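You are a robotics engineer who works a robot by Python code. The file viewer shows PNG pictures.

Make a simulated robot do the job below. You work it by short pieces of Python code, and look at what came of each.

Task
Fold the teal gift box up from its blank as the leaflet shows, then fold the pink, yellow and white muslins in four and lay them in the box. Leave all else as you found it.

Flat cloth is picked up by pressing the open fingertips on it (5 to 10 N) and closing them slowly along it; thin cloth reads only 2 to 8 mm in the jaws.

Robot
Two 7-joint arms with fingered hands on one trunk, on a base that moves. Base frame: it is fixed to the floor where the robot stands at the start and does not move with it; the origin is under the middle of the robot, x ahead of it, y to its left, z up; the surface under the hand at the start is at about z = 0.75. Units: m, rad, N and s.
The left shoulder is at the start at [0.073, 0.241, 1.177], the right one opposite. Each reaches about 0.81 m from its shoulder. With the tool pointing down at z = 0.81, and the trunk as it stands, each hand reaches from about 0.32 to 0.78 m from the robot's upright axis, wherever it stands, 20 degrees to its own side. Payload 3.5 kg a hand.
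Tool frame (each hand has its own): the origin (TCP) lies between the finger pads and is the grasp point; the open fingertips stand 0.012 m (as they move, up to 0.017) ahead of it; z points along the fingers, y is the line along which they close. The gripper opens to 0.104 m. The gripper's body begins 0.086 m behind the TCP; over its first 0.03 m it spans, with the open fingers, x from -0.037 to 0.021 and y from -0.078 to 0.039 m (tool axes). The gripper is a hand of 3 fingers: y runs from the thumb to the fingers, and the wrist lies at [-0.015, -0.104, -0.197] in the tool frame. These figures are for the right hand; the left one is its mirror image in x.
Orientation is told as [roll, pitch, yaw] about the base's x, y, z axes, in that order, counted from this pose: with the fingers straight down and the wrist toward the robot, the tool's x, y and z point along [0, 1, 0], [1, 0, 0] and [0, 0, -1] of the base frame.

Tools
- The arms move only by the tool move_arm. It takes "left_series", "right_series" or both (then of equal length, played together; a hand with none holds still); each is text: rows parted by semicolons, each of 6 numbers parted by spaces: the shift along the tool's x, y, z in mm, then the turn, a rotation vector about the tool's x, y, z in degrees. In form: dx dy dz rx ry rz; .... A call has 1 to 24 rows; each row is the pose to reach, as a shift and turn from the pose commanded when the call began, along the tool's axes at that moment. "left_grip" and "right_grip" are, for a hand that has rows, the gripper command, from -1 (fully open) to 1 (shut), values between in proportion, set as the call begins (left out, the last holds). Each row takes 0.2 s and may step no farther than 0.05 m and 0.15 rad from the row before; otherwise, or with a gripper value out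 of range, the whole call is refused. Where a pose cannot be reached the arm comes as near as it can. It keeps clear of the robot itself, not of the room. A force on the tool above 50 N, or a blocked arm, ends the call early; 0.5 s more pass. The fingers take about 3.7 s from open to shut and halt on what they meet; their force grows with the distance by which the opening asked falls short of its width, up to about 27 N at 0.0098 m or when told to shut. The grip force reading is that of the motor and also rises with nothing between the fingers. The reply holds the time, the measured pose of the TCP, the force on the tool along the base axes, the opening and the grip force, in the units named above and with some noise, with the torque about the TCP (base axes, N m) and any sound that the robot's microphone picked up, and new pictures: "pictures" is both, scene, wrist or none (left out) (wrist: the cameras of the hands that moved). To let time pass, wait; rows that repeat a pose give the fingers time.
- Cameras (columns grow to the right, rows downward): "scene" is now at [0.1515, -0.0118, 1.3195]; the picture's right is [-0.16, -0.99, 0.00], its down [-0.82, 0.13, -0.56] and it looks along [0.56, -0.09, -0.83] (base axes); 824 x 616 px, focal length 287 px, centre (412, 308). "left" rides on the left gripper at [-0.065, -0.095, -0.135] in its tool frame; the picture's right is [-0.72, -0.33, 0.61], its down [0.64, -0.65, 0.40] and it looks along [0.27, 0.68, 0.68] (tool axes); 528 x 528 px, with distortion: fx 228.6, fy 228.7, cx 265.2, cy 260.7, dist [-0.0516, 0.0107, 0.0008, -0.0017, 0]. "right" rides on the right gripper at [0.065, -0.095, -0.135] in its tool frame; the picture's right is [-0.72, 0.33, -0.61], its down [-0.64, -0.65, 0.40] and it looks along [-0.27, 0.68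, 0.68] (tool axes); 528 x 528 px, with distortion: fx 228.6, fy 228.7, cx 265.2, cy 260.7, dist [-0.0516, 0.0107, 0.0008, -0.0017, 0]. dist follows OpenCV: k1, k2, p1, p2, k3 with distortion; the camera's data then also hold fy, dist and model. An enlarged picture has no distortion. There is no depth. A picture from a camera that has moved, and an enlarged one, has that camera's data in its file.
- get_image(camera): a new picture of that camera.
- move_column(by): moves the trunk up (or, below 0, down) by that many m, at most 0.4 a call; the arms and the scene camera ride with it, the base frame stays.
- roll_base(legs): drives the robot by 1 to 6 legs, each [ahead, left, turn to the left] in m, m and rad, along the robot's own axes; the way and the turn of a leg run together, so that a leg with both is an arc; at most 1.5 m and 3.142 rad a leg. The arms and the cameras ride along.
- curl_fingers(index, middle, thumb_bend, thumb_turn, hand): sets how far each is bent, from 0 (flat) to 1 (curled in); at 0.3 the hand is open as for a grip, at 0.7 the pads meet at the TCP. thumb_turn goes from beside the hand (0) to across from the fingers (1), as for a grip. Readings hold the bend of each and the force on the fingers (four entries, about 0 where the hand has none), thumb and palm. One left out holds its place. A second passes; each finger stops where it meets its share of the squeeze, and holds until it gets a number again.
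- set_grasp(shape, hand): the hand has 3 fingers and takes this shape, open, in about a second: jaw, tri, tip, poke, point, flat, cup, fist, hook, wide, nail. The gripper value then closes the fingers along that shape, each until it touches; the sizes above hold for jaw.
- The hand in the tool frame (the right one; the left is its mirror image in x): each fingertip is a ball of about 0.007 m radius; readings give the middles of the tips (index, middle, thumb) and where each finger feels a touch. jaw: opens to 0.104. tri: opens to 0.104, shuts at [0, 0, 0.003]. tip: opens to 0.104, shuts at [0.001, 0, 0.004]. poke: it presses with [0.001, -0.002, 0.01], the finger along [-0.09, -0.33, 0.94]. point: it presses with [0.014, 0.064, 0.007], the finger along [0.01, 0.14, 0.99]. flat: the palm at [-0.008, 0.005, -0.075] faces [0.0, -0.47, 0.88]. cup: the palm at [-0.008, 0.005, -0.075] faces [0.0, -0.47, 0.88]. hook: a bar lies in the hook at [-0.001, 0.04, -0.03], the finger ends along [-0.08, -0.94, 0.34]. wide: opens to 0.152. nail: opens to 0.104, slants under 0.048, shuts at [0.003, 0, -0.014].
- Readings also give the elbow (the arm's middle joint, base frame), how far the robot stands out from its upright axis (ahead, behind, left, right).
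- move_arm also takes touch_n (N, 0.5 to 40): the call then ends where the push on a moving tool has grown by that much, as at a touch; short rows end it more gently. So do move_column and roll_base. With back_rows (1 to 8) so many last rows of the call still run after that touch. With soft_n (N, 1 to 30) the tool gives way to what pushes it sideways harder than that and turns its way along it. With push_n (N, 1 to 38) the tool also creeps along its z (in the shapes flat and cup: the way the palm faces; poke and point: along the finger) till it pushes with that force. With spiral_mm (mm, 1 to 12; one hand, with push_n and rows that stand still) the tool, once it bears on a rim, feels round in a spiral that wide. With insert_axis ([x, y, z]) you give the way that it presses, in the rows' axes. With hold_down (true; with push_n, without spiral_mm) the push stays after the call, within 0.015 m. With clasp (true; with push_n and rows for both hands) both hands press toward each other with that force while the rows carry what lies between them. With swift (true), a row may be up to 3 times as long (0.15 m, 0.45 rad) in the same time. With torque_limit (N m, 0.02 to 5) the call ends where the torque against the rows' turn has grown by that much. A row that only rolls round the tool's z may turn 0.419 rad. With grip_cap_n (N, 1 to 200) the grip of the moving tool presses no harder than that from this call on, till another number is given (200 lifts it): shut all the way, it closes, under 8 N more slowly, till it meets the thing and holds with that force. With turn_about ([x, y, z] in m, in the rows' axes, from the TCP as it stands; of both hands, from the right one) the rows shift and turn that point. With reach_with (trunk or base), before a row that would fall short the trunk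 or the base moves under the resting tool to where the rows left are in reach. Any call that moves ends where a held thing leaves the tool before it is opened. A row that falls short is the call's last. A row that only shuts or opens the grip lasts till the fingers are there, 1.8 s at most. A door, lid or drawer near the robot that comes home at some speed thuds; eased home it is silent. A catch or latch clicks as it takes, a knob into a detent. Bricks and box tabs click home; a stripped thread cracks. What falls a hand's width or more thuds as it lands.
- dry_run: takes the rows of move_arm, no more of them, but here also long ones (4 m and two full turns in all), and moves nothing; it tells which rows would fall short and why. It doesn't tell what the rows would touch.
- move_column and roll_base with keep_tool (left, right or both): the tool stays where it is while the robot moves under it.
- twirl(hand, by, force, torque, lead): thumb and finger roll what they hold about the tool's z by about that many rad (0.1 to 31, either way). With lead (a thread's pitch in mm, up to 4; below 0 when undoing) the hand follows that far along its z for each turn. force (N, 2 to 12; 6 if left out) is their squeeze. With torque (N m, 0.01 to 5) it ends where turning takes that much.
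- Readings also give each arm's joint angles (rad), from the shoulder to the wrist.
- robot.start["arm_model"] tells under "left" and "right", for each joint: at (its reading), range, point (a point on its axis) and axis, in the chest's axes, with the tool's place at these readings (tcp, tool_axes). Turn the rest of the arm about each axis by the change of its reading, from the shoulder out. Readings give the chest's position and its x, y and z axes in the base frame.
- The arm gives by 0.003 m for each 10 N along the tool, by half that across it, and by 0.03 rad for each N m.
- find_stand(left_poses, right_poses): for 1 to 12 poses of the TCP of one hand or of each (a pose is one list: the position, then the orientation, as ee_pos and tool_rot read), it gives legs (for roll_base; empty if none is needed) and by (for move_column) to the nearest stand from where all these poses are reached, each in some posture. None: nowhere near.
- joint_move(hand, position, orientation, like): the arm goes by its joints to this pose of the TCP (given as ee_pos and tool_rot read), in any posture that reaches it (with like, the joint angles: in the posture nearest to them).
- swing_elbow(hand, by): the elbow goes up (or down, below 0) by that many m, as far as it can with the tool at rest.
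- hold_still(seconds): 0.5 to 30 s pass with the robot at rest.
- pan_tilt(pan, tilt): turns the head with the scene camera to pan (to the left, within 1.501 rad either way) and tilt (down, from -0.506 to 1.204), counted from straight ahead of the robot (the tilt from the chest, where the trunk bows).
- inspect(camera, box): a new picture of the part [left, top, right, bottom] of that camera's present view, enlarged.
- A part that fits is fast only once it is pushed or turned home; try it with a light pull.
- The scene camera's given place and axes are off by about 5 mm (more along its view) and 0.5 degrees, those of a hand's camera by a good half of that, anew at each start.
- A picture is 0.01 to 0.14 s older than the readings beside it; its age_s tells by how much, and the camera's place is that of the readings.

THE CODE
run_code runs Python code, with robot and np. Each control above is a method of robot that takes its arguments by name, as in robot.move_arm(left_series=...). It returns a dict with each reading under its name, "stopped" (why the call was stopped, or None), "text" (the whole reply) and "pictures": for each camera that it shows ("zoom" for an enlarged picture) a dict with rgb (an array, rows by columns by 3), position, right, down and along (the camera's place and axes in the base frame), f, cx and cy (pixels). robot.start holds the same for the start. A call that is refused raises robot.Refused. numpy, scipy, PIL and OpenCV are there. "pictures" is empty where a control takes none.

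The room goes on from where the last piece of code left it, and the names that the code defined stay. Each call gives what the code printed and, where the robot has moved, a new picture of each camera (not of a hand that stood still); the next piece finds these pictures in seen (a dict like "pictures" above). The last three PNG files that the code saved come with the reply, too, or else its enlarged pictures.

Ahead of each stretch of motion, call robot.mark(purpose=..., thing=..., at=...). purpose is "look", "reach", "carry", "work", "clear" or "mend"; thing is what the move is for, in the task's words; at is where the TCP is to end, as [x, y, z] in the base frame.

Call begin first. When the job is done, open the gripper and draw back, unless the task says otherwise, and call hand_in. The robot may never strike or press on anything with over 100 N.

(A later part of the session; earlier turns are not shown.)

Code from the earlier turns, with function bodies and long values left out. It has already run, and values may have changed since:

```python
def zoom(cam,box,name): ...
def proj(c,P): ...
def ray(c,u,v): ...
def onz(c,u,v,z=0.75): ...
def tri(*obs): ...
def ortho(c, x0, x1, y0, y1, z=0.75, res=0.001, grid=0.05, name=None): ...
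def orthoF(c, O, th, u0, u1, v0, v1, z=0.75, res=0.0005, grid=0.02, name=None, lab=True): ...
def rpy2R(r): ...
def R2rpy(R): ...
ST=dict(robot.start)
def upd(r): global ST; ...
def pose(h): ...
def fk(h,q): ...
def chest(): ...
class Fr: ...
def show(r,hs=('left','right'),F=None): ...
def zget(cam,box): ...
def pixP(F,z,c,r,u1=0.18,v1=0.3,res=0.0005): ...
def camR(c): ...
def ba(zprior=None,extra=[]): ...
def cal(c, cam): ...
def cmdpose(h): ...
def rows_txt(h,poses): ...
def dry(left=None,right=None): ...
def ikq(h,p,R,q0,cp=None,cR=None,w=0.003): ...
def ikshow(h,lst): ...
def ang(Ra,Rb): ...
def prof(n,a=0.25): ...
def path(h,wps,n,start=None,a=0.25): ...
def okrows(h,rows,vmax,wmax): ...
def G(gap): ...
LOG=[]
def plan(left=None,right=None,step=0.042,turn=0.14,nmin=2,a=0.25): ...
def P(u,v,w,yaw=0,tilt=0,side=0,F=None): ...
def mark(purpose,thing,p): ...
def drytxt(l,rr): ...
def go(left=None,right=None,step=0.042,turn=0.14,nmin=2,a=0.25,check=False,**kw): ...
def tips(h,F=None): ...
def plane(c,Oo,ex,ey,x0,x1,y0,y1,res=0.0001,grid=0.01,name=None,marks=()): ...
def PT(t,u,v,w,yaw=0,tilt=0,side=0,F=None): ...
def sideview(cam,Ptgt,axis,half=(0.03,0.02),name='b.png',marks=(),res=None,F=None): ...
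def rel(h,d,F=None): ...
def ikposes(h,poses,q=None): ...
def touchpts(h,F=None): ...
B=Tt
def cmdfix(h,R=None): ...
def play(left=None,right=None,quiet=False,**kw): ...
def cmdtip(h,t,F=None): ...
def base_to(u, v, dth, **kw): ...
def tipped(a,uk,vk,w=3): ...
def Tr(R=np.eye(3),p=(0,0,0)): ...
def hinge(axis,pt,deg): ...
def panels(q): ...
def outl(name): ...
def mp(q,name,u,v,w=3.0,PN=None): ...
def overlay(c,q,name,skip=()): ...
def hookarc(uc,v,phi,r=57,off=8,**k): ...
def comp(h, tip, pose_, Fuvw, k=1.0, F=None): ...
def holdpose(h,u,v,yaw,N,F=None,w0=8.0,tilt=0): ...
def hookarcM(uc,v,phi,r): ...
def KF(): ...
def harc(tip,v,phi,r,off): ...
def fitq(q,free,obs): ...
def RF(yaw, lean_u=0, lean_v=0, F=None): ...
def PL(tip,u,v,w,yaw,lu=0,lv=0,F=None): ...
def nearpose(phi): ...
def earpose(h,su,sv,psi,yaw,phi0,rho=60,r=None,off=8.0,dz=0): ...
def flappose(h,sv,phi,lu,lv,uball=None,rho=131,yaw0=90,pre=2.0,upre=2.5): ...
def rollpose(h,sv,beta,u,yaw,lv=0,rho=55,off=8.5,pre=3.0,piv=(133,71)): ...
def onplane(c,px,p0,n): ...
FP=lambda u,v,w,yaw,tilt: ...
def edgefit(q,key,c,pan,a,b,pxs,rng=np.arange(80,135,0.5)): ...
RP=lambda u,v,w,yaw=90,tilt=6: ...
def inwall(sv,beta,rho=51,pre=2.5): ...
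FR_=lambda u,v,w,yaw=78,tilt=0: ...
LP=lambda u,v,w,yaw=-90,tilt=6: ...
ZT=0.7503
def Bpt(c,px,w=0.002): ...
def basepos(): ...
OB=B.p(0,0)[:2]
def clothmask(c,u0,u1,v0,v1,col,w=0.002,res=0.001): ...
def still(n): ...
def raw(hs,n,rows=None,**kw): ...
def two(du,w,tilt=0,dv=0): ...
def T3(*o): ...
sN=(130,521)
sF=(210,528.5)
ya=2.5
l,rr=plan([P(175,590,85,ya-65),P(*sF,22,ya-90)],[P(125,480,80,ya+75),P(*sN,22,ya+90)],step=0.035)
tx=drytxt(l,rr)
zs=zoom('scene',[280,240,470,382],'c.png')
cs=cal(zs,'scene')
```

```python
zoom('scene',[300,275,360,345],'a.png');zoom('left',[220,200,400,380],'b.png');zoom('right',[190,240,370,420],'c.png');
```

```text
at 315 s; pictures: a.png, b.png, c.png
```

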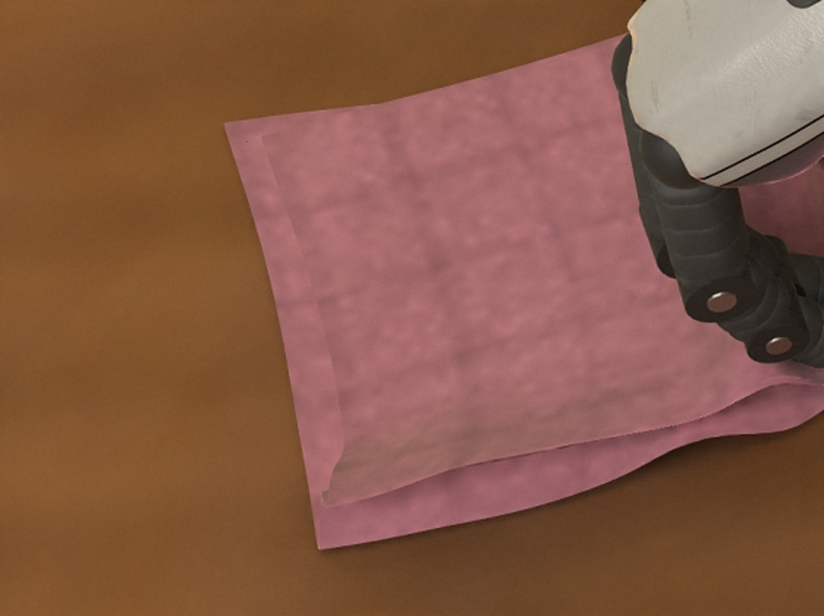

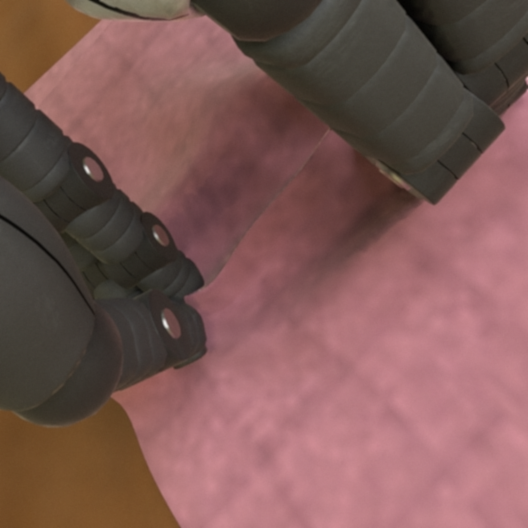

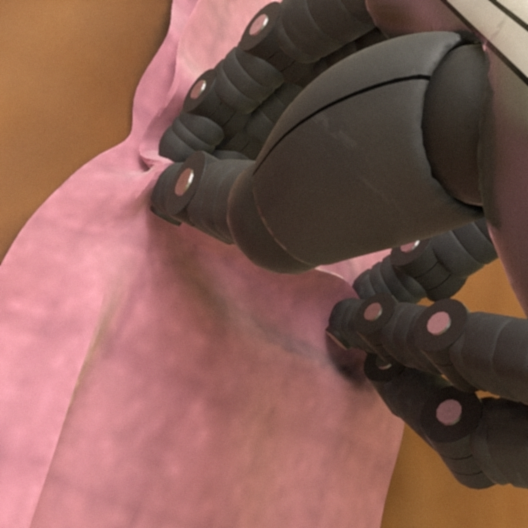

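```python
print(B.inv(cmdpose('left')[0])*1000,B.inv(cmdpose('right')[0])*1000)
def opp(uc,vc,w,half=37,tilt=0,ya=2.5,sk=0):
    a=np.radians(ya);e=np.array([np.cos(a),np.sin(a)])*half
    return P(uc+e[0],vc+e[1]-sk,w,ya-90,-tilt),P(uc-e[0],vc-e[1]+sk,w,ya+90,tilt)
W=opp(170,525,52,sk=0)
l=path('left',[W[0]],5);rr=path('right',[W[1]],5)
mark('work','pink muslin: second fold',opp(170,525,220)[1])
r=play(l,rr)
zs=zoom('scene',[280,240,470,382],'c.png');cs=cal(zs,'scene');zoom('left',[200,180,500,480],'b.png');zoom('right',[100,180,400,480],'a.png');
```

```text
[209.7635 528.9586   7.4333] [130.2372 521.0235   8.8333]
t 316.6 stopped: None
  left uvw [206.7 525.4  51.5] yaw/tilt/side [-87.3   0.1  -0.3] F(uvw) [-0.3 -0.  -0.5] gap 0.0 gf 27.2 ff [0.0, 0.1, 0.1, 0.0, 0.0, 0.1] elb [0.53, 0.798, 1.003]
  right uvw [132.9 523.1  51.5] yaw/tilt/side [92.5 -0.   0. ] F(uvw) [0.7 0.1 0. ] gap 0.0 gf 26.9 ff [0.0, 0.0, 0.0, 0.1, 0.0, 0.1] elb [0.305, 0.242, 0.953]
  > left joints allow a turn about the tool's z of: [0.524, -1.571]
  > right joints allow a turn about the tool's z of: [2.793, -1.222]
at 317 s; pictures: scene, right, left, c.png, b.png, a.png
```

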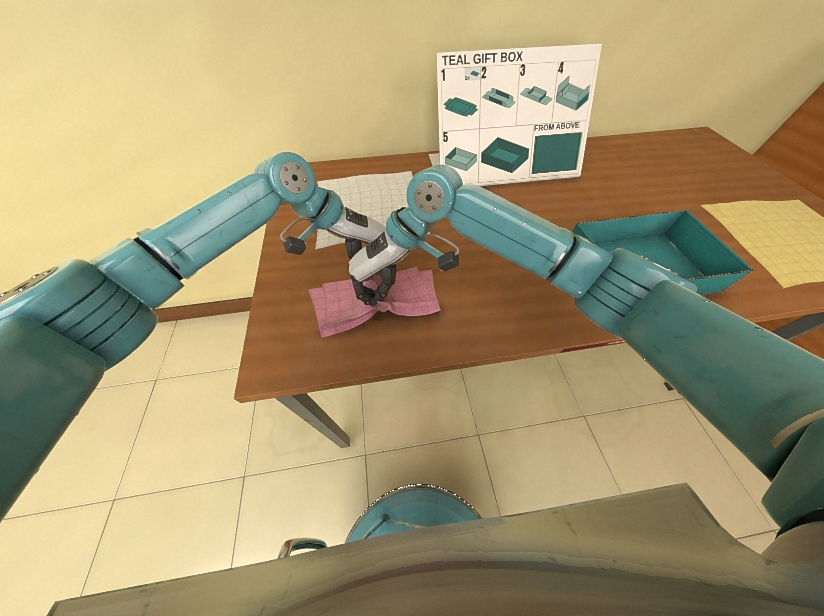

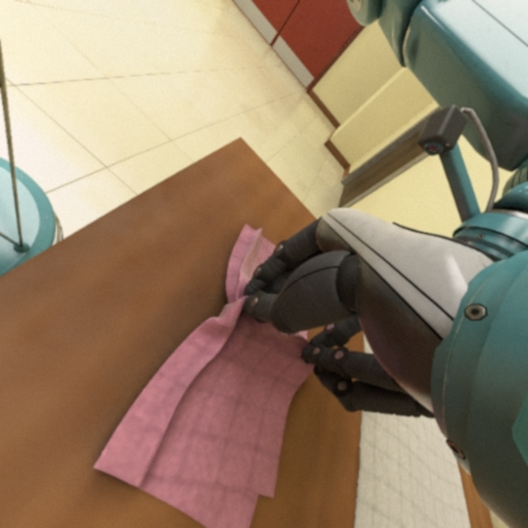

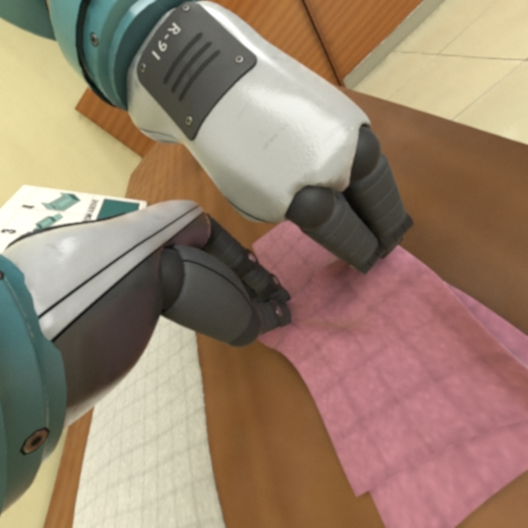

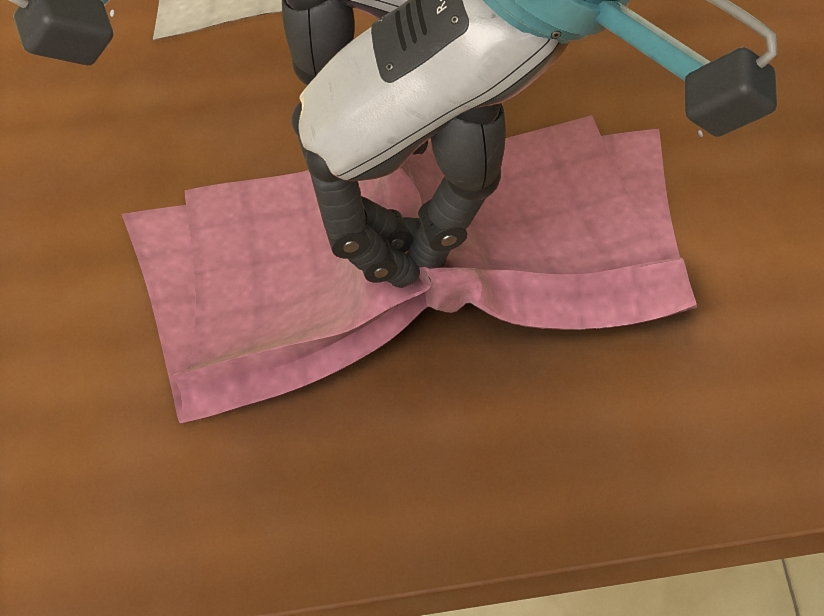

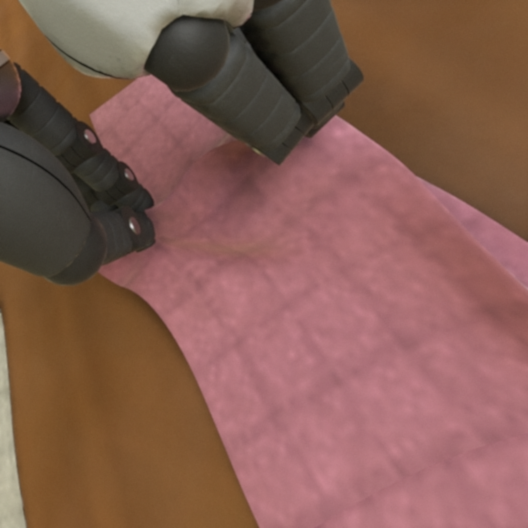

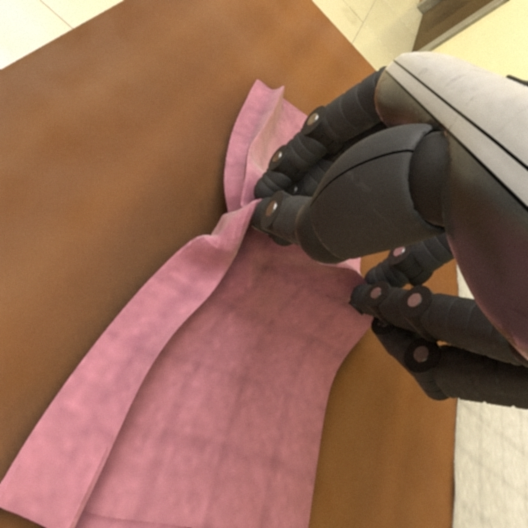

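```python
W=opp(168,525,19)
l=path('left',[W[0]],4);rr=path('right',[W[1]],4);l+=[l[-1]]*0
mark('mend','pink muslin',W[1])
r=play(l,rr,quiet=True)
l=path('left',[opp(168,525,24)[0]],4);rr=path('right',[opp(168,525,24)[1]],4)
l2=path('left',[opp(168,528,55)[0],P(200,640,80,-87.5)],7,start=l[-1]);r2=path('right',[opp(168,522,55)[1],P(190,410,80,92.5)],7,start=rr[-1])
tx=drytxt(l+l2,rr+r2);assert 'every row is in reach' in tx,tx
r=play(l+l2,rr+r2,left_grip=G(0.026),right_grip=G(0.026))
zs=zoom('scene',[280,240,470,382],'c.png');cs=cal(zs,'scene');orthoF(cs,OB,B.th,0.04,0.30,0.34,0.72,z=ZT+0.003,name='a.png');
```

```text
t 322.0 stopped: None
  left uvw [200.1 639.5  80.2] yaw/tilt/side [-87.3   0.1  -0.3] F(uvw) [-0.3  0.1 -1.3] gap 0.026 gf 0.0 ff [0.0, 0.0, 0.1, 0.1, 0.1, 0.0] elb [0.533, 0.887, 1.012]
  right uvw [189.9 409.6  79.8] yaw/tilt/side [92.5 -0.   0. ] F(uvw) [0.2 0.1 0.8] gap 0.0257 gf 0.0 ff [0.0, 0.1, 0.1, 0.0, 0.1, 0.1] elb [0.29, 0.201, 0.979]
  > left joints allow a turn about the tool's z of: [0.873, -3.84]
  > right joints allow a turn about the tool's z of: [3.84, -0.873]
at 322 s; pictures: scene, right, left, c.png, a.png
```

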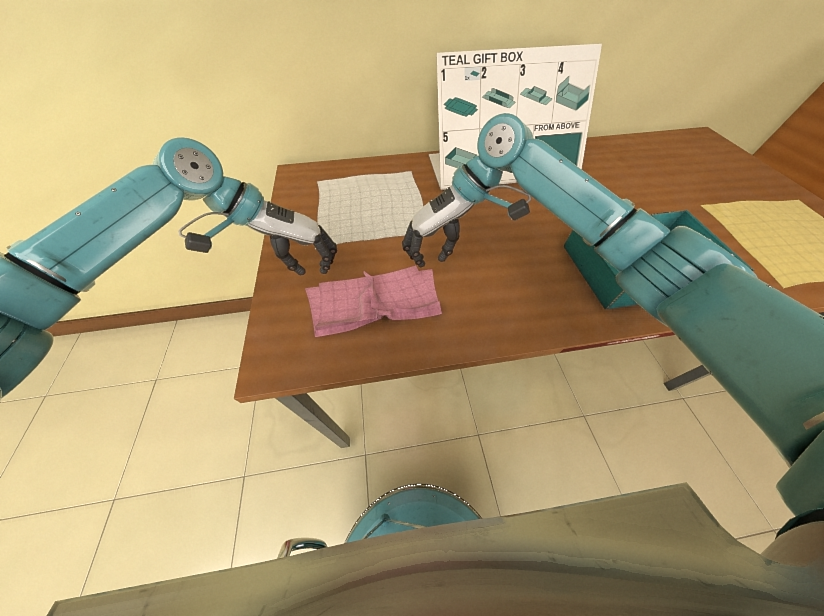

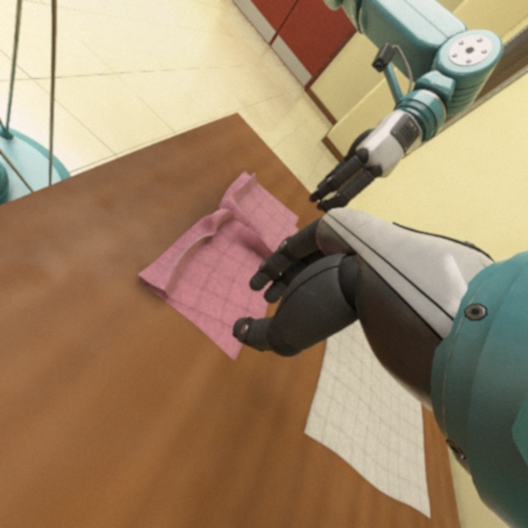

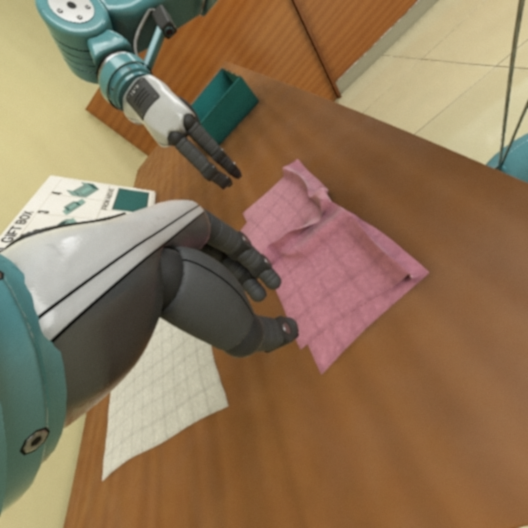

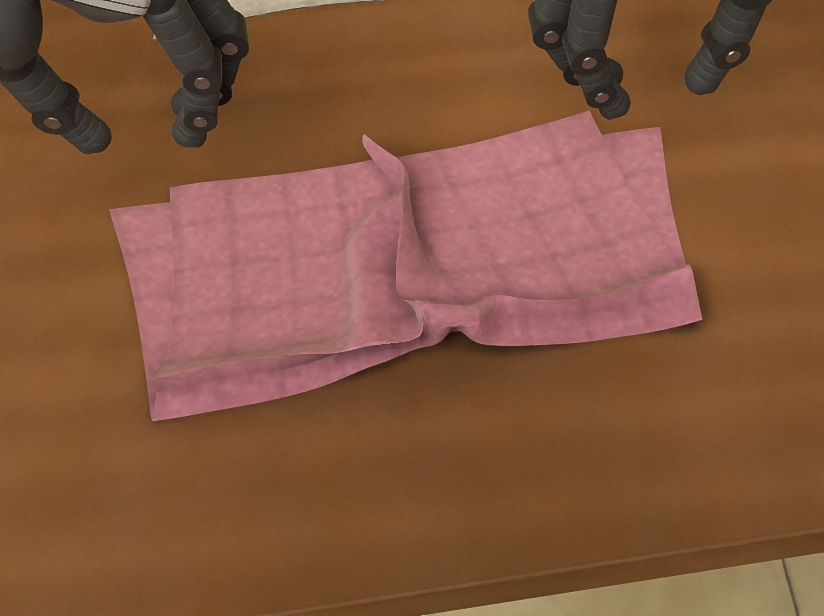

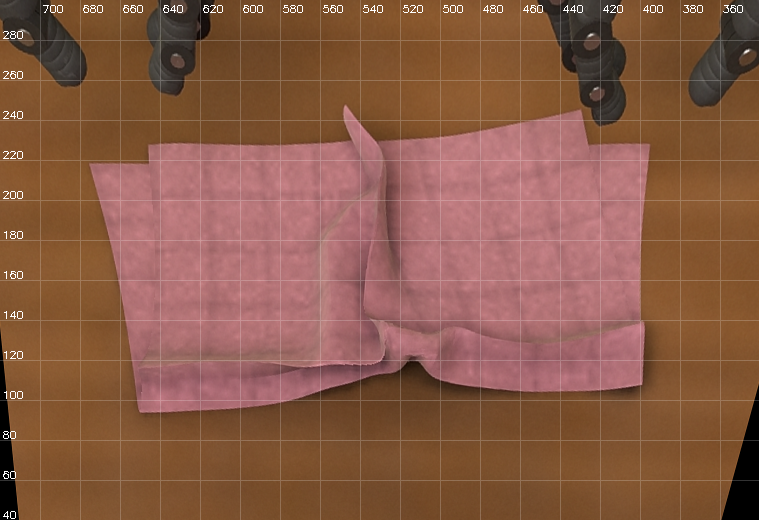

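```python
cL_=(220,624);cR_=(233,452)
l,rr=plan([P(218,626,45,-89),P(*cL_,21,-90)],[P(226,445,45,99),P(*cR_,21,101)],step=0.022,nmin=5)
tx=drytxt(l,rr);assert 'every row is in reach' in tx,tx
mark('mend','pink muslin: far corners of the upper layer',l[-1])
r=play(l,rr,left_grip=G(0.02),right_grip=G(0.02))
PRESS='0 0 3 0 0 0;0 0 6 0 0 0;0 0 6 0 0 0;0 0 6 0 0 0'
r=raw(('left','right'),5,rows=PRESS,push_n=7);print(tips('left',B),tips('right',B))
zoom('left',[200,210,370,380],'a.png');zoom('right',[170,210,340,380],'b.png');
```

```text
t 323.7 stopped: None
  left uvw [219.5 622.8  20.9] yaw/tilt/side [-89.9   0.2   0. ] F(uvw) [-0.5  0.1 -0.4] gap 0.0174 gf 0.1 ff [0.0, 0.0, 0.0, 0.0, 0.1, 0.0] elb [0.53, 0.846, 0.992]
  right uvw [232.8 451.3  20.2] yaw/tilt/side [101.   -0.   -0.1] F(uvw) [0.5 0.1 0.8] gap 0.0186 gf 0.0 ff [0.0, 0.1, 0.1, 0.0, 0.1, 0.1] elb [0.351, 0.289, 0.997]
  > left joints allow a turn about the tool's z of: [0.349, -3.316]
  > right joints allow a turn about the tool's z of: [3.142, 0.0]
t 325.1 stopped: None
  left uvw [219.7 622.4  12.4] yaw/tilt/side [-89.8   0.3   0.1] F(uvw) [-0.8  1.   8. ] gap 0.0214 gf 0.1 ff [0.1, 0.0, 0.1, 0.1, 0.0, 0.0] elb [0.529, 0.843, 0.988]
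  right uvw [232.7 452.4  12.4] yaw/tilt/side [100.9   0.1  -0.2] F(uvw) [ 1.1 -1.   9.2] gap 0.0201 gf 0.0 ff [0.1, 0.0, 0.1, 0.0, 0.0, 0.0] elb [0.353, 0.295, 0.996]
  > left_mean force: [-0.51, 1.16, 8.64]
  > right_mean force: [0.38, -1.06, 9.01]
  > left joints allow a turn about the tool's z of: [0.349, -3.316]
  > right joints allow a turn about the tool's z of: [3.142, 0.0]
[[214.5515 606.5384   8.2687]
 [231.0571 604.7022   8.9112]
 [219.6202 641.2659   9.9055]] [[223.5923 466.5838   8.8123]
 [240.9799 470.9467   9.268 ]
 [235.0075 434.7661   9.4611]]
at 325 s; pictures: scene, right, left, a.png, b.png
```

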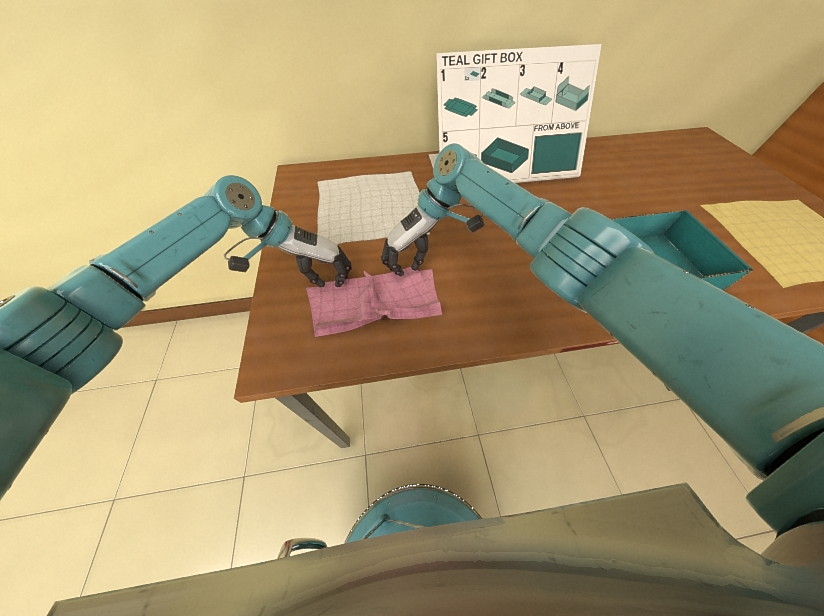

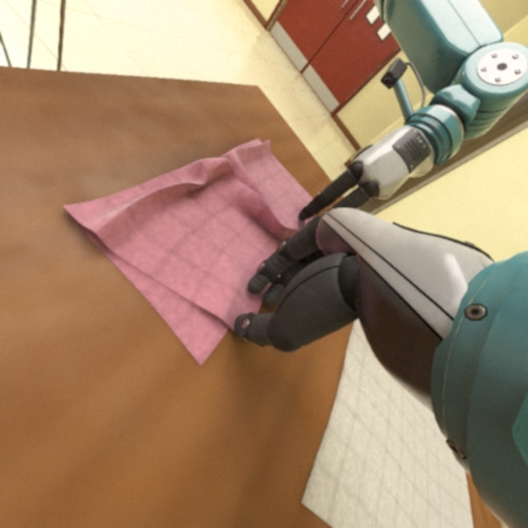

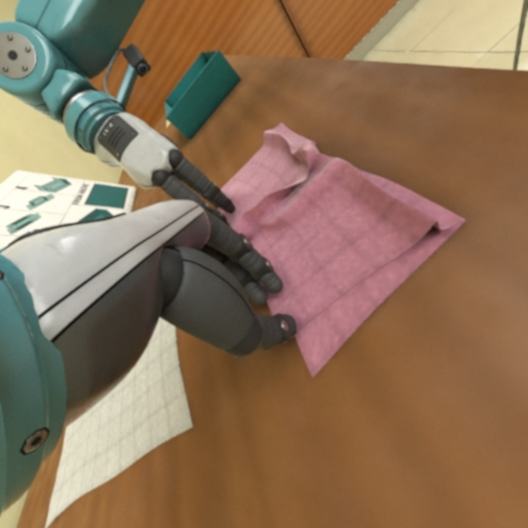

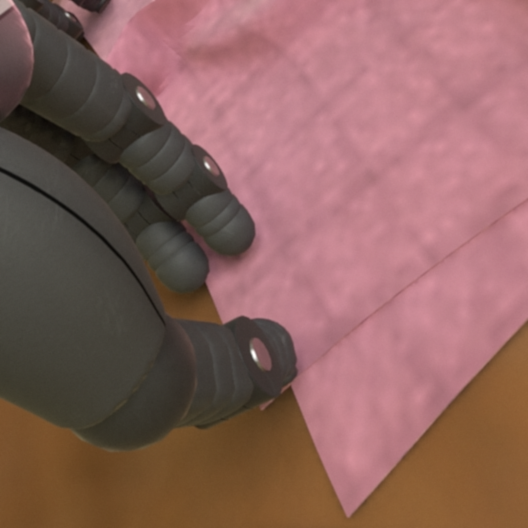

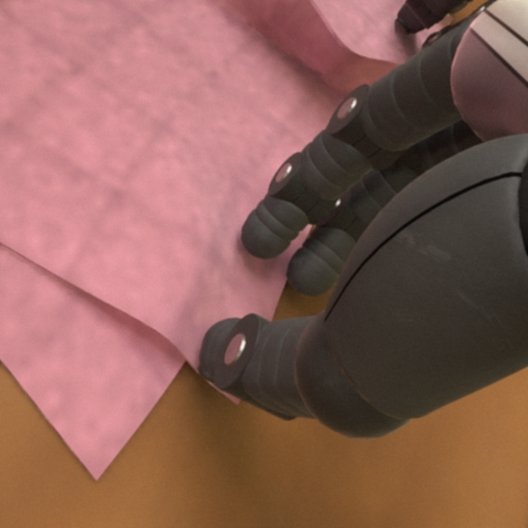

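```python
r=raw(('left','right'),5,push_n=7,left_grip=1,right_grip=1);print(tips('left',B),tips('right',B))
def opc(uc,vc,w,half,ya=0):
    a=np.radians(ya);e=np.array([-np.sin(a),np.cos(a)])*half
    return P(uc+e[0],vc+e[1],w,ya-90),P(uc-e[0],vc-e[1],w,ya+90)
W=[opc(222,535,35,93,3),opc(208,531,75,102,2)]
l=path('left',[w[0] for w in W],6);rr=path('right',[w[1] for w in W],6)
tx=drytxt(l,rr);assert 'every row is in reach' in tx,tx
r=play(l,rr)
zs=zoom('scene',[280,215,470,357],'c.png');cs=cal(zs,'scene')
```

```text
t 328.1 stopped: None
  left uvw [219.1 622.    9.6] yaw/tilt/side [-89.9   0.4   0. ] F(uvw) [-1.7 -0.4  5.8] gap 0.0 gf 26.8 ff [0.1, 0.1, 0.0, 0.0, 0.1, 0.1] elb [0.528, 0.843, 0.986]
  right uvw [232.3 452.3  10.8] yaw/tilt/side [100.9   0.1  -0.2] F(uvw) [-0.1  1.7  4.3] gap 0.0 gf 26.9 ff [0.0, 0.1, 0.0, 0.0, 0.0, 0.0] elb [0.353, 0.295, 0.995]
  > left_mean force: [-0.31, -0.8, 4.68]
  > right_mean force: [0.52, 1.36, 4.49]
  > left joints allow a turn about the tool's z of: [0.349, -3.316]
  > right joints allow a turn about the tool's z of: [3.142, 0.0]
[[212.1967 618.6426   9.2231]
 [229.4802 628.4826  10.7545]
 [221.0136 608.5877  13.5937]] [[225.0171 453.3518   8.9838]
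 [243.6217 447.6606  10.9172]
 [231.7937 464.1186  12.7285]]
t 330.2 stopped: None
  left uvw [203.  633.3  75.1] yaw/tilt/side [-87.7  -0.    0.2] F(uvw) [-0.4 -0.4 -0.8] gap 0.0 gf 2.8 ff [0.0, 0.1, 0.0, 0.0, 0.0, 0.0] elb [0.533, 0.8811, 1.0089]
  right uvw [211.9 428.5  75.6] yaw/tilt/side [92.2 -0.1  0.1] F(uvw) [0.3 0.4 0.2] gap 0.0 gf 3.2 ff [0.0, 0.0, 0.0, 0.0, 0.0, 0.0] elb [0.312, 0.226, 0.984]
  > left joints allow a turn about the tool's z of: [0.873, -3.665]
  > right joints allow a turn about the tool's z of: [3.491, -0.524]
at 330 s; pictures: scene, right, left, c.png
```

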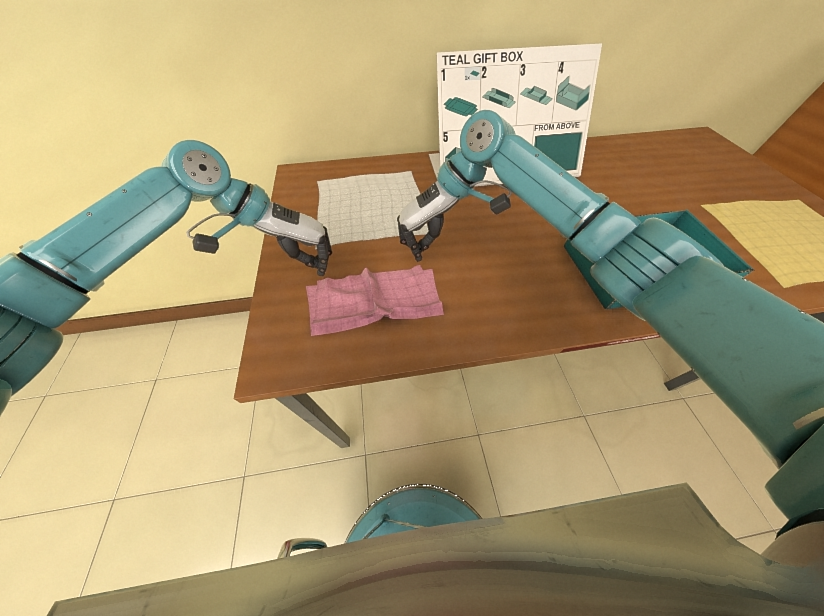

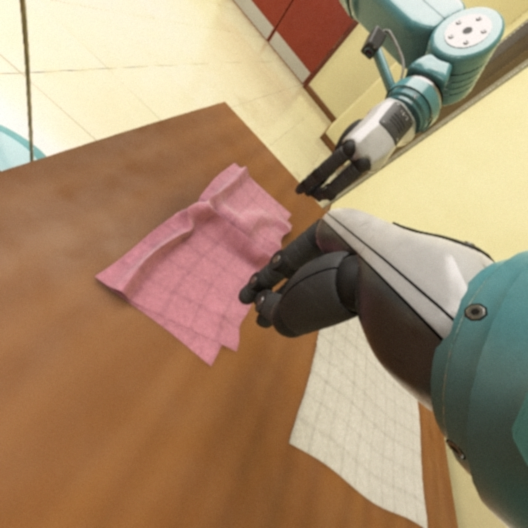

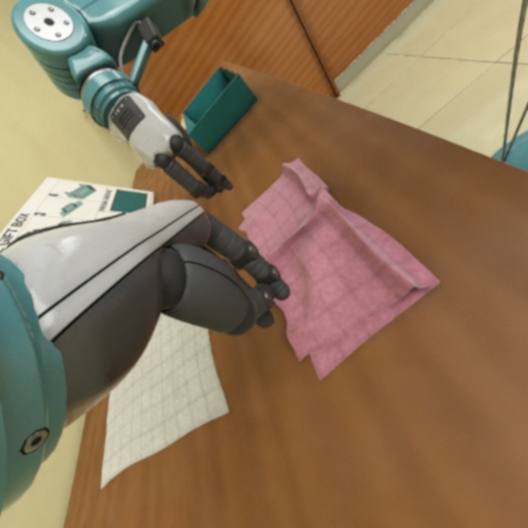

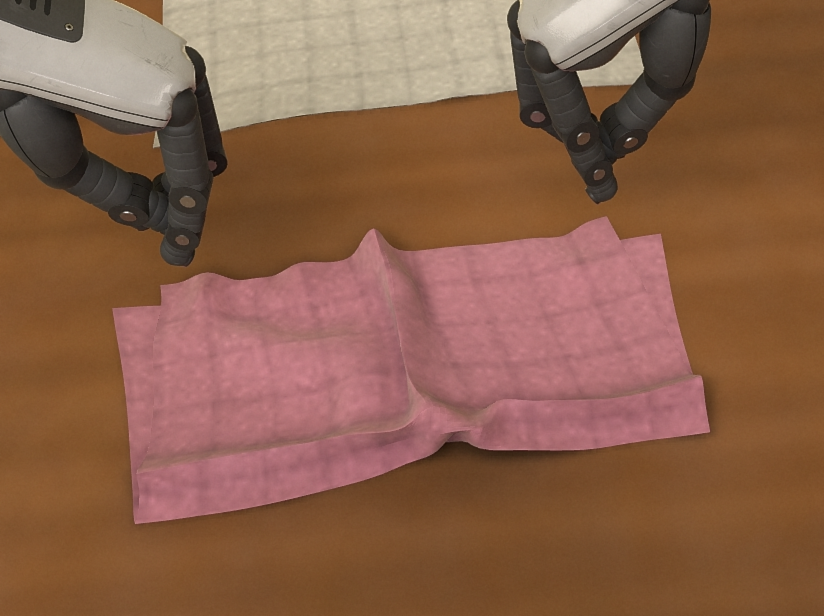

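```python
zs=zget('scene',[280,240,470,382]);cs=cal(zs,'scene');orthoF(cs,OB,B.th,0.04,0.30,0.34,0.72,z=ZT+0.003,name='a.png');
print(ST['left_fingertips'],ST['right_fingertips'],ST['left_bend'],ST['right_bend'])
for r_ in LOG[-9:]:
    print(r_['time'],r_['left_fingertips'],r_['left_bend'],r_['left_finger_force'])
```

```text
[[-0.008, 0.007, 0.0039], [0.0101, -0.0071, -0.0032], [0.0011, 0.0103, -0.0062]] [[0.0082, 0.0022, 0.0045], [-0.0101, -0.0069, -0.0046], [-0.0014, 0.0071, -0.0034]] [0.69, 0.75, 0.77, 1.0] [0.7, 0.75, 0.76, 1.0]
311.6 [[-0.0066, 0.0191, 0.0036], [0.0111, 0.0188, 0.0046], [-0.0006, -0.0212, 0.0025]] [0.61, 0.61, 0.59, 1.0] 0.1
314.5 [[-0.0065, 0.0026, 0.0036], [0.008, -0.0011, 0.0016], [-0.0004, -0.0097, 0.002]] [0.7, 0.72, 0.67, 1.0] 27.1
316.6 [[-0.0065, 0.0026, 0.0036], [0.008, -0.0011, 0.0016], [-0.0004, -0.0097, 0.002]] [0.7, 0.72, 0.67, 1.0] 27.2
317.9 [[-0.0065, 0.0026, 0.0036], [0.008, -0.0011, 0.0016], [-0.0004, -0.0097, 0.002]] [0.7, 0.72, 0.67, 1.0] 26.7
322.0 [[-0.0062, 0.0201, 0.0039], [0.0111, 0.0206, 0.0043], [-0.0003, -0.021, 0.0024]] [0.6, 0.6, 0.6, 1.0] 0.0
323.7 [[-0.0064, 0.0166, 0.0035], [0.0113, 0.0177, 0.0036], [0.0, -0.0189, 0.0024]] [0.62, 0.62, 0.64, 1.0] 0.1
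325.1 [[-0.0052, 0.0158, 0.0042], [0.0113, 0.0177, 0.0036], [0.0, -0.0189, 0.0024]] [0.63, 0.63, 0.61, 1.0] 0.1
328.1 [[-0.0069, 0.0033, 0.0004], [0.0104, -0.0065, -0.0012], [0.0019, 0.0134, -0.0039]] [0.72, 0.74, 0.72, 1.0] 26.8
330.2 [[-0.008, 0.007, 0.0039], [0.0101, -0.0071, -0.0032], [0.0011, 0.0103, -0.0062]] [0.69, 0.75, 0.77, 1.0] 2.8
at 330 s; pictures: a.png
```

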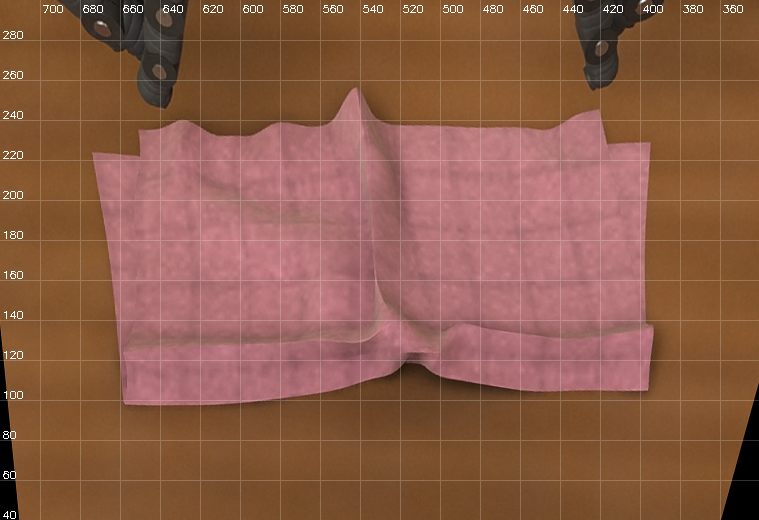

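```python
l,rr=plan([P(190,632,62,-30),P(183,630,24,0)],[P(194,436,62,30),P(187,440,24,0)],step=0.03,turn=0.145,a=0.15)
tx=drytxt(l,rr);print(len(l));assert 'every row is in reach' in tx,tx
mark('mend','pink muslin: far edge',l[-1])
r=play(l,rr,left_grip=G(0.05),right_grip=G(0.05))
PRESS='0 0 4 0 0 0;0 0 8 0 0 0;0 0 8 0 0 0;0 0 8 0 0 0'
r=raw(('left','right'),5,rows=PRESS,push_n=9);print(tips('left',B),tips('right',B))
zoom('left',[180,170,400,390],'a.png');zoom('right',[140,170,360,390],'b.png');
zs=zget('scene',[280,240,470,382]);cs=cal(zs,'scene');orthoF(cs,OB,B.th,0.04,0.30,0.34,0.72,z=ZT+0.003,name='c.png');
```

```text
13
t 333.4 stopped: None
  left uvw [182.2 629.1  23.7] yaw/tilt/side [ 0.1  0.1 -0.4] F(uvw) [ 0.3  1.  -0.1] gap 0.0502 gf 0.1 ff [0.0, 0.0, 0.0, 0.1, 0.1, 0.0] elb [0.513, 0.897, 0.964]
  right uvw [187.5 439.1  24.1] yaw/tilt/side [-0.1  0.1 -0.3] F(uvw) [0.5 0.3 0.8] gap 0.0499 gf 0.2 ff [0.0, 0.0, 0.1, 0.0, 0.0, 0.0] elb [0.267, 0.239, 0.908]
  > left joints allow a turn about the tool's z of: [2.618, -2.269]
  > right joints allow a turn about the tool's z of: [0.873, -2.269]
t 334.3 stopped: None
  left uvw [183.3 629.7  12.1] yaw/tilt/side [ 0.1  0.6 -0.4] F(uvw) [-0.4  1.4 11.6] gap 0.0505 gf 0.1 ff [0.1, 0.0, 0.1, 0.0, 0.0, 0.0] elb [0.509, 0.897, 0.958]
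  right uvw [187.7 439.3  12.4] yaw/tilt/side [-0.1  0.5 -0.1] F(uvw) [ 0.5 -1.7 11.3] gap 0.0502 gf 0.0 ff [0.0, 0.1, 0.1, 0.0, 0.1, 0.0] elb [0.263, 0.241, 0.903]
  > left_mean force: [0.6, 1.36, 8.69]
  > right_mean force: [0.35, -1.24, 8.68]
  > left joints allow a turn about the tool's z of: [2.443, -2.269]
  > right joints allow a turn about the tool's z of: [0.873, -2.269]
[[214.3278 623.9264   8.8509]
 [215.1821 640.8381  10.2415]
 [149.7136 629.1102   8.9677]] [[220.1548 445.0962   8.7802]
 [220.0367 428.3961   8.7127]
 [154.6469 439.8704   8.7012]]
at 334 s; pictures: scene, right, left, a.png, b.png, c.png
```

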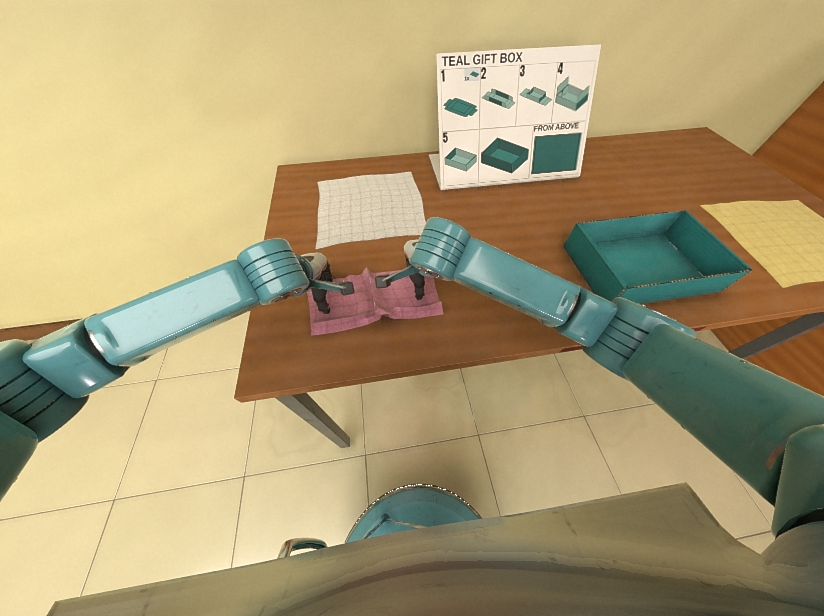

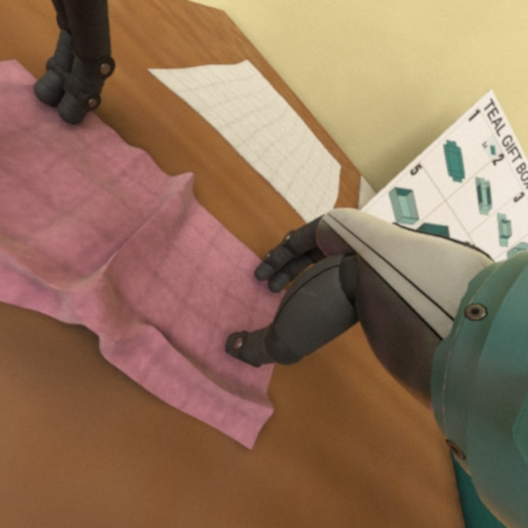

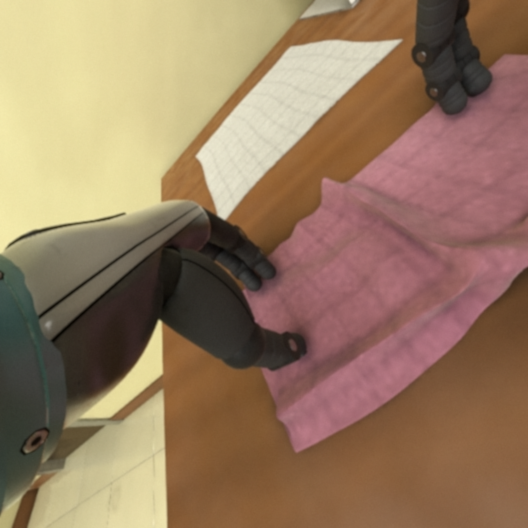

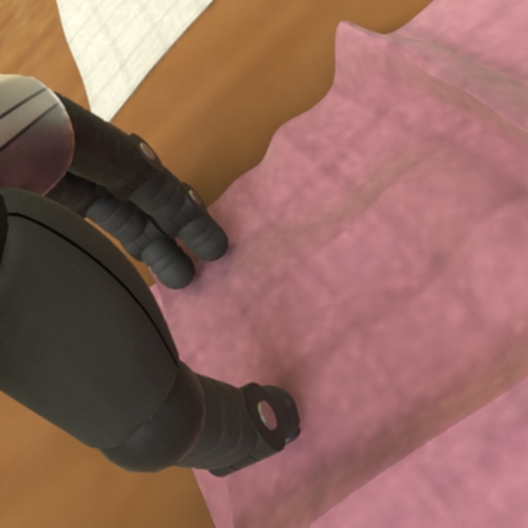

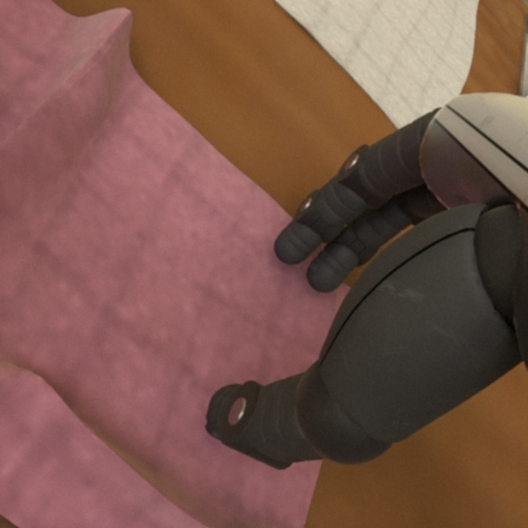

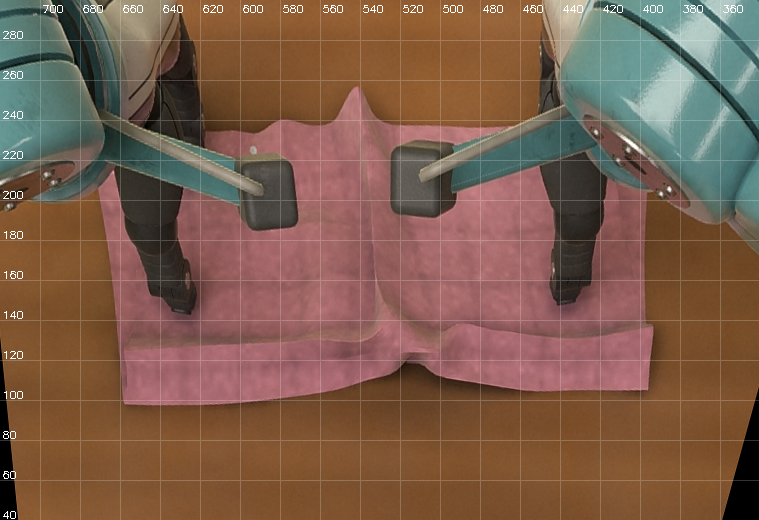

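```python
r=raw(('left','right'),2,push_n=8,left_grip=1,right_grip=1,grip_cap_n=7);print(tips('left',B),tips('right',B))
zoom('left',[180,170,400,390],'a.png');zoom('right',[140,170,360,390],'b.png');
zs=zget('scene',[280,240,470,382]);cs=cal(zs,'scene');orthoF(cs,OB,B.th,0.04,0.30,0.34,0.72,z=ZT+0.003,name='c.png');
```

```text
t 337.3 stopped: None
  left uvw [182.3 628.8  12.9] yaw/tilt/side [-0.   0.4 -0.4] F(uvw) [ 0.2 -0.5  8.6] gap 0.0 gf 6.9 ff [0.1, 0.1, 0.0, 0.1, 0.0, 0.0] elb [0.51, 0.897, 0.958]
  right uvw [186.7 440.2  12.9] yaw/tilt/side [-0.1  0.1  0. ] F(uvw) [-1.2 -0.1  7.8] gap 0.0 gf 6.5 ff [0.0, 0.1, 0.0, 0.0, 0.0, 0.1] elb [0.264, 0.242, 0.903]
  > left_mean force: [-0.26, -0.25, 8.08]
  > right_mean force: [-1.29, 0.35, 7.9]
  > left joints allow a turn about the tool's z of: [2.443, -2.269]
  > right joints allow a turn about the tool's z of: [0.873, -2.269]
[[185.9401 622.7984   9.5674]
 [185.4428 639.0981   9.4498]
 [171.1443 629.3972   9.0176]] [[190.4691 446.835    9.7076]
 [189.0516 429.0366   8.5048]
 [173.5642 440.6539   8.6738]]
at 337 s; pictures: scene, right, left, a.png, b.png, c.png
```

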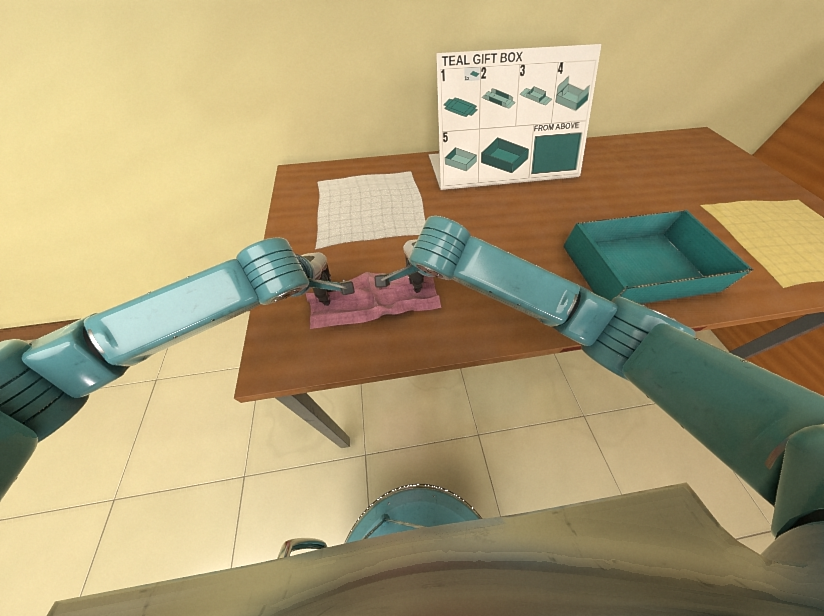

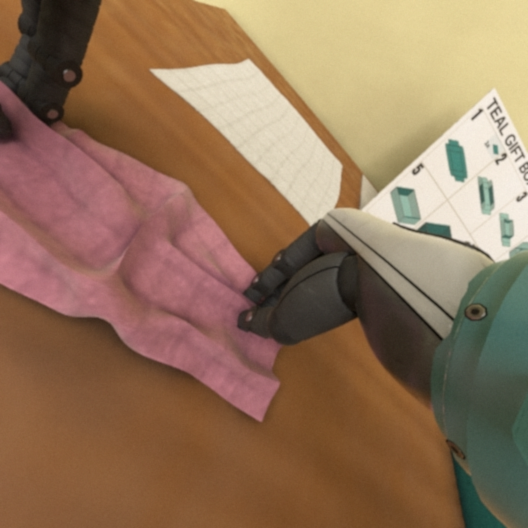

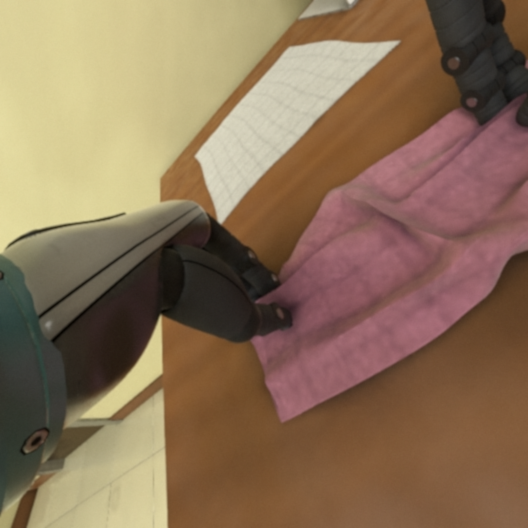

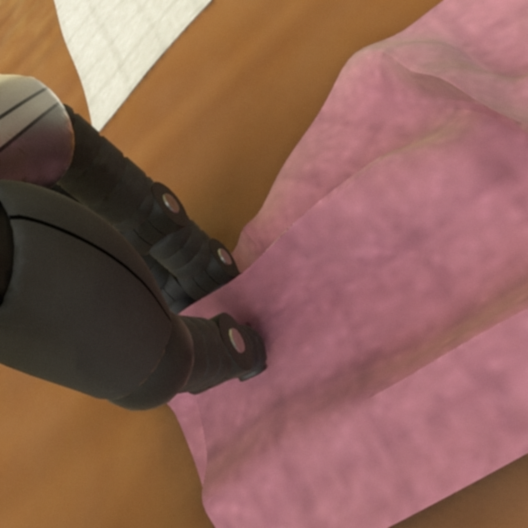

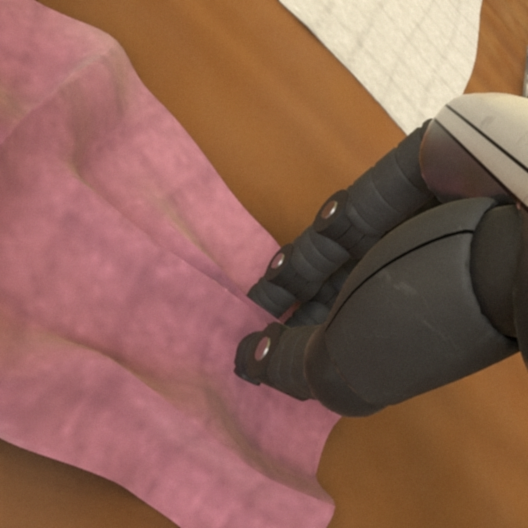

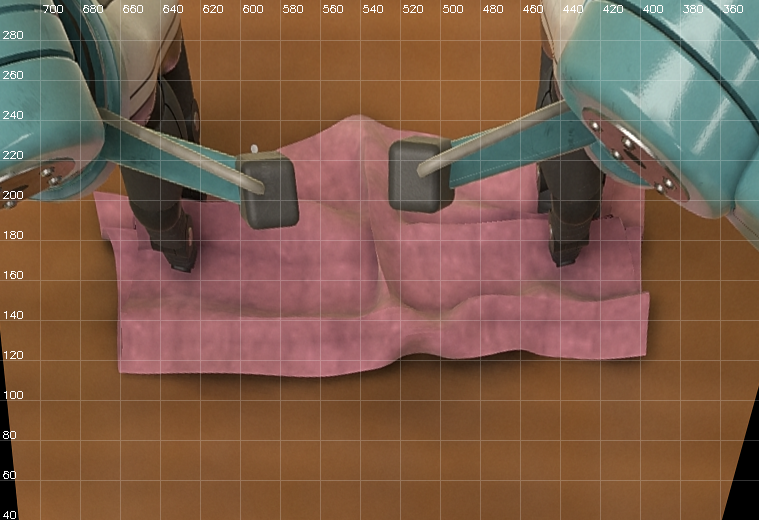

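```python
gL=(183,630);gR=(187,440);yaw=0
W=[two(4,62)]
l=path('left',[w[0] for w in W],5);rr=path('right',[w[1] for w in W],5)
r=play(l,rr)
zoom('left',[180,170,400,390],'a.png');zoom('right',[140,170,360,390],'b.png');zoom('scene',[280,220,470,362],'c.png');
```

```text
t 338.8 stopped: None
  left uvw [187.  629.5  62.1] yaw/tilt/side [-0.   0.1 -0.3] F(uvw) [-0.3  0.5 -1.2] gap 0.0 gf 6.5 ff [0.0, 0.0, 0.0, 0.0, 0.0, 0.2] elb [0.52, 0.894, 0.977]
  right uvw [190.9 440.7  63.3] yaw/tilt/side [-0.1 -0.  -0.1] F(uvw) [0.4 0.1 0.3] gap 0.0 gf 7.4 ff [0.0, 0.0, 0.0, 0.1, 0.0, 0.0] elb [0.28, 0.24, 0.921]
  > left joints allow a turn about the tool's z of: [2.618, -2.443]
  > right joints allow a turn about the tool's z of: [0.698, -2.443]
at 339 s; pictures: scene, right, left, a.png, b.png, c.png
```

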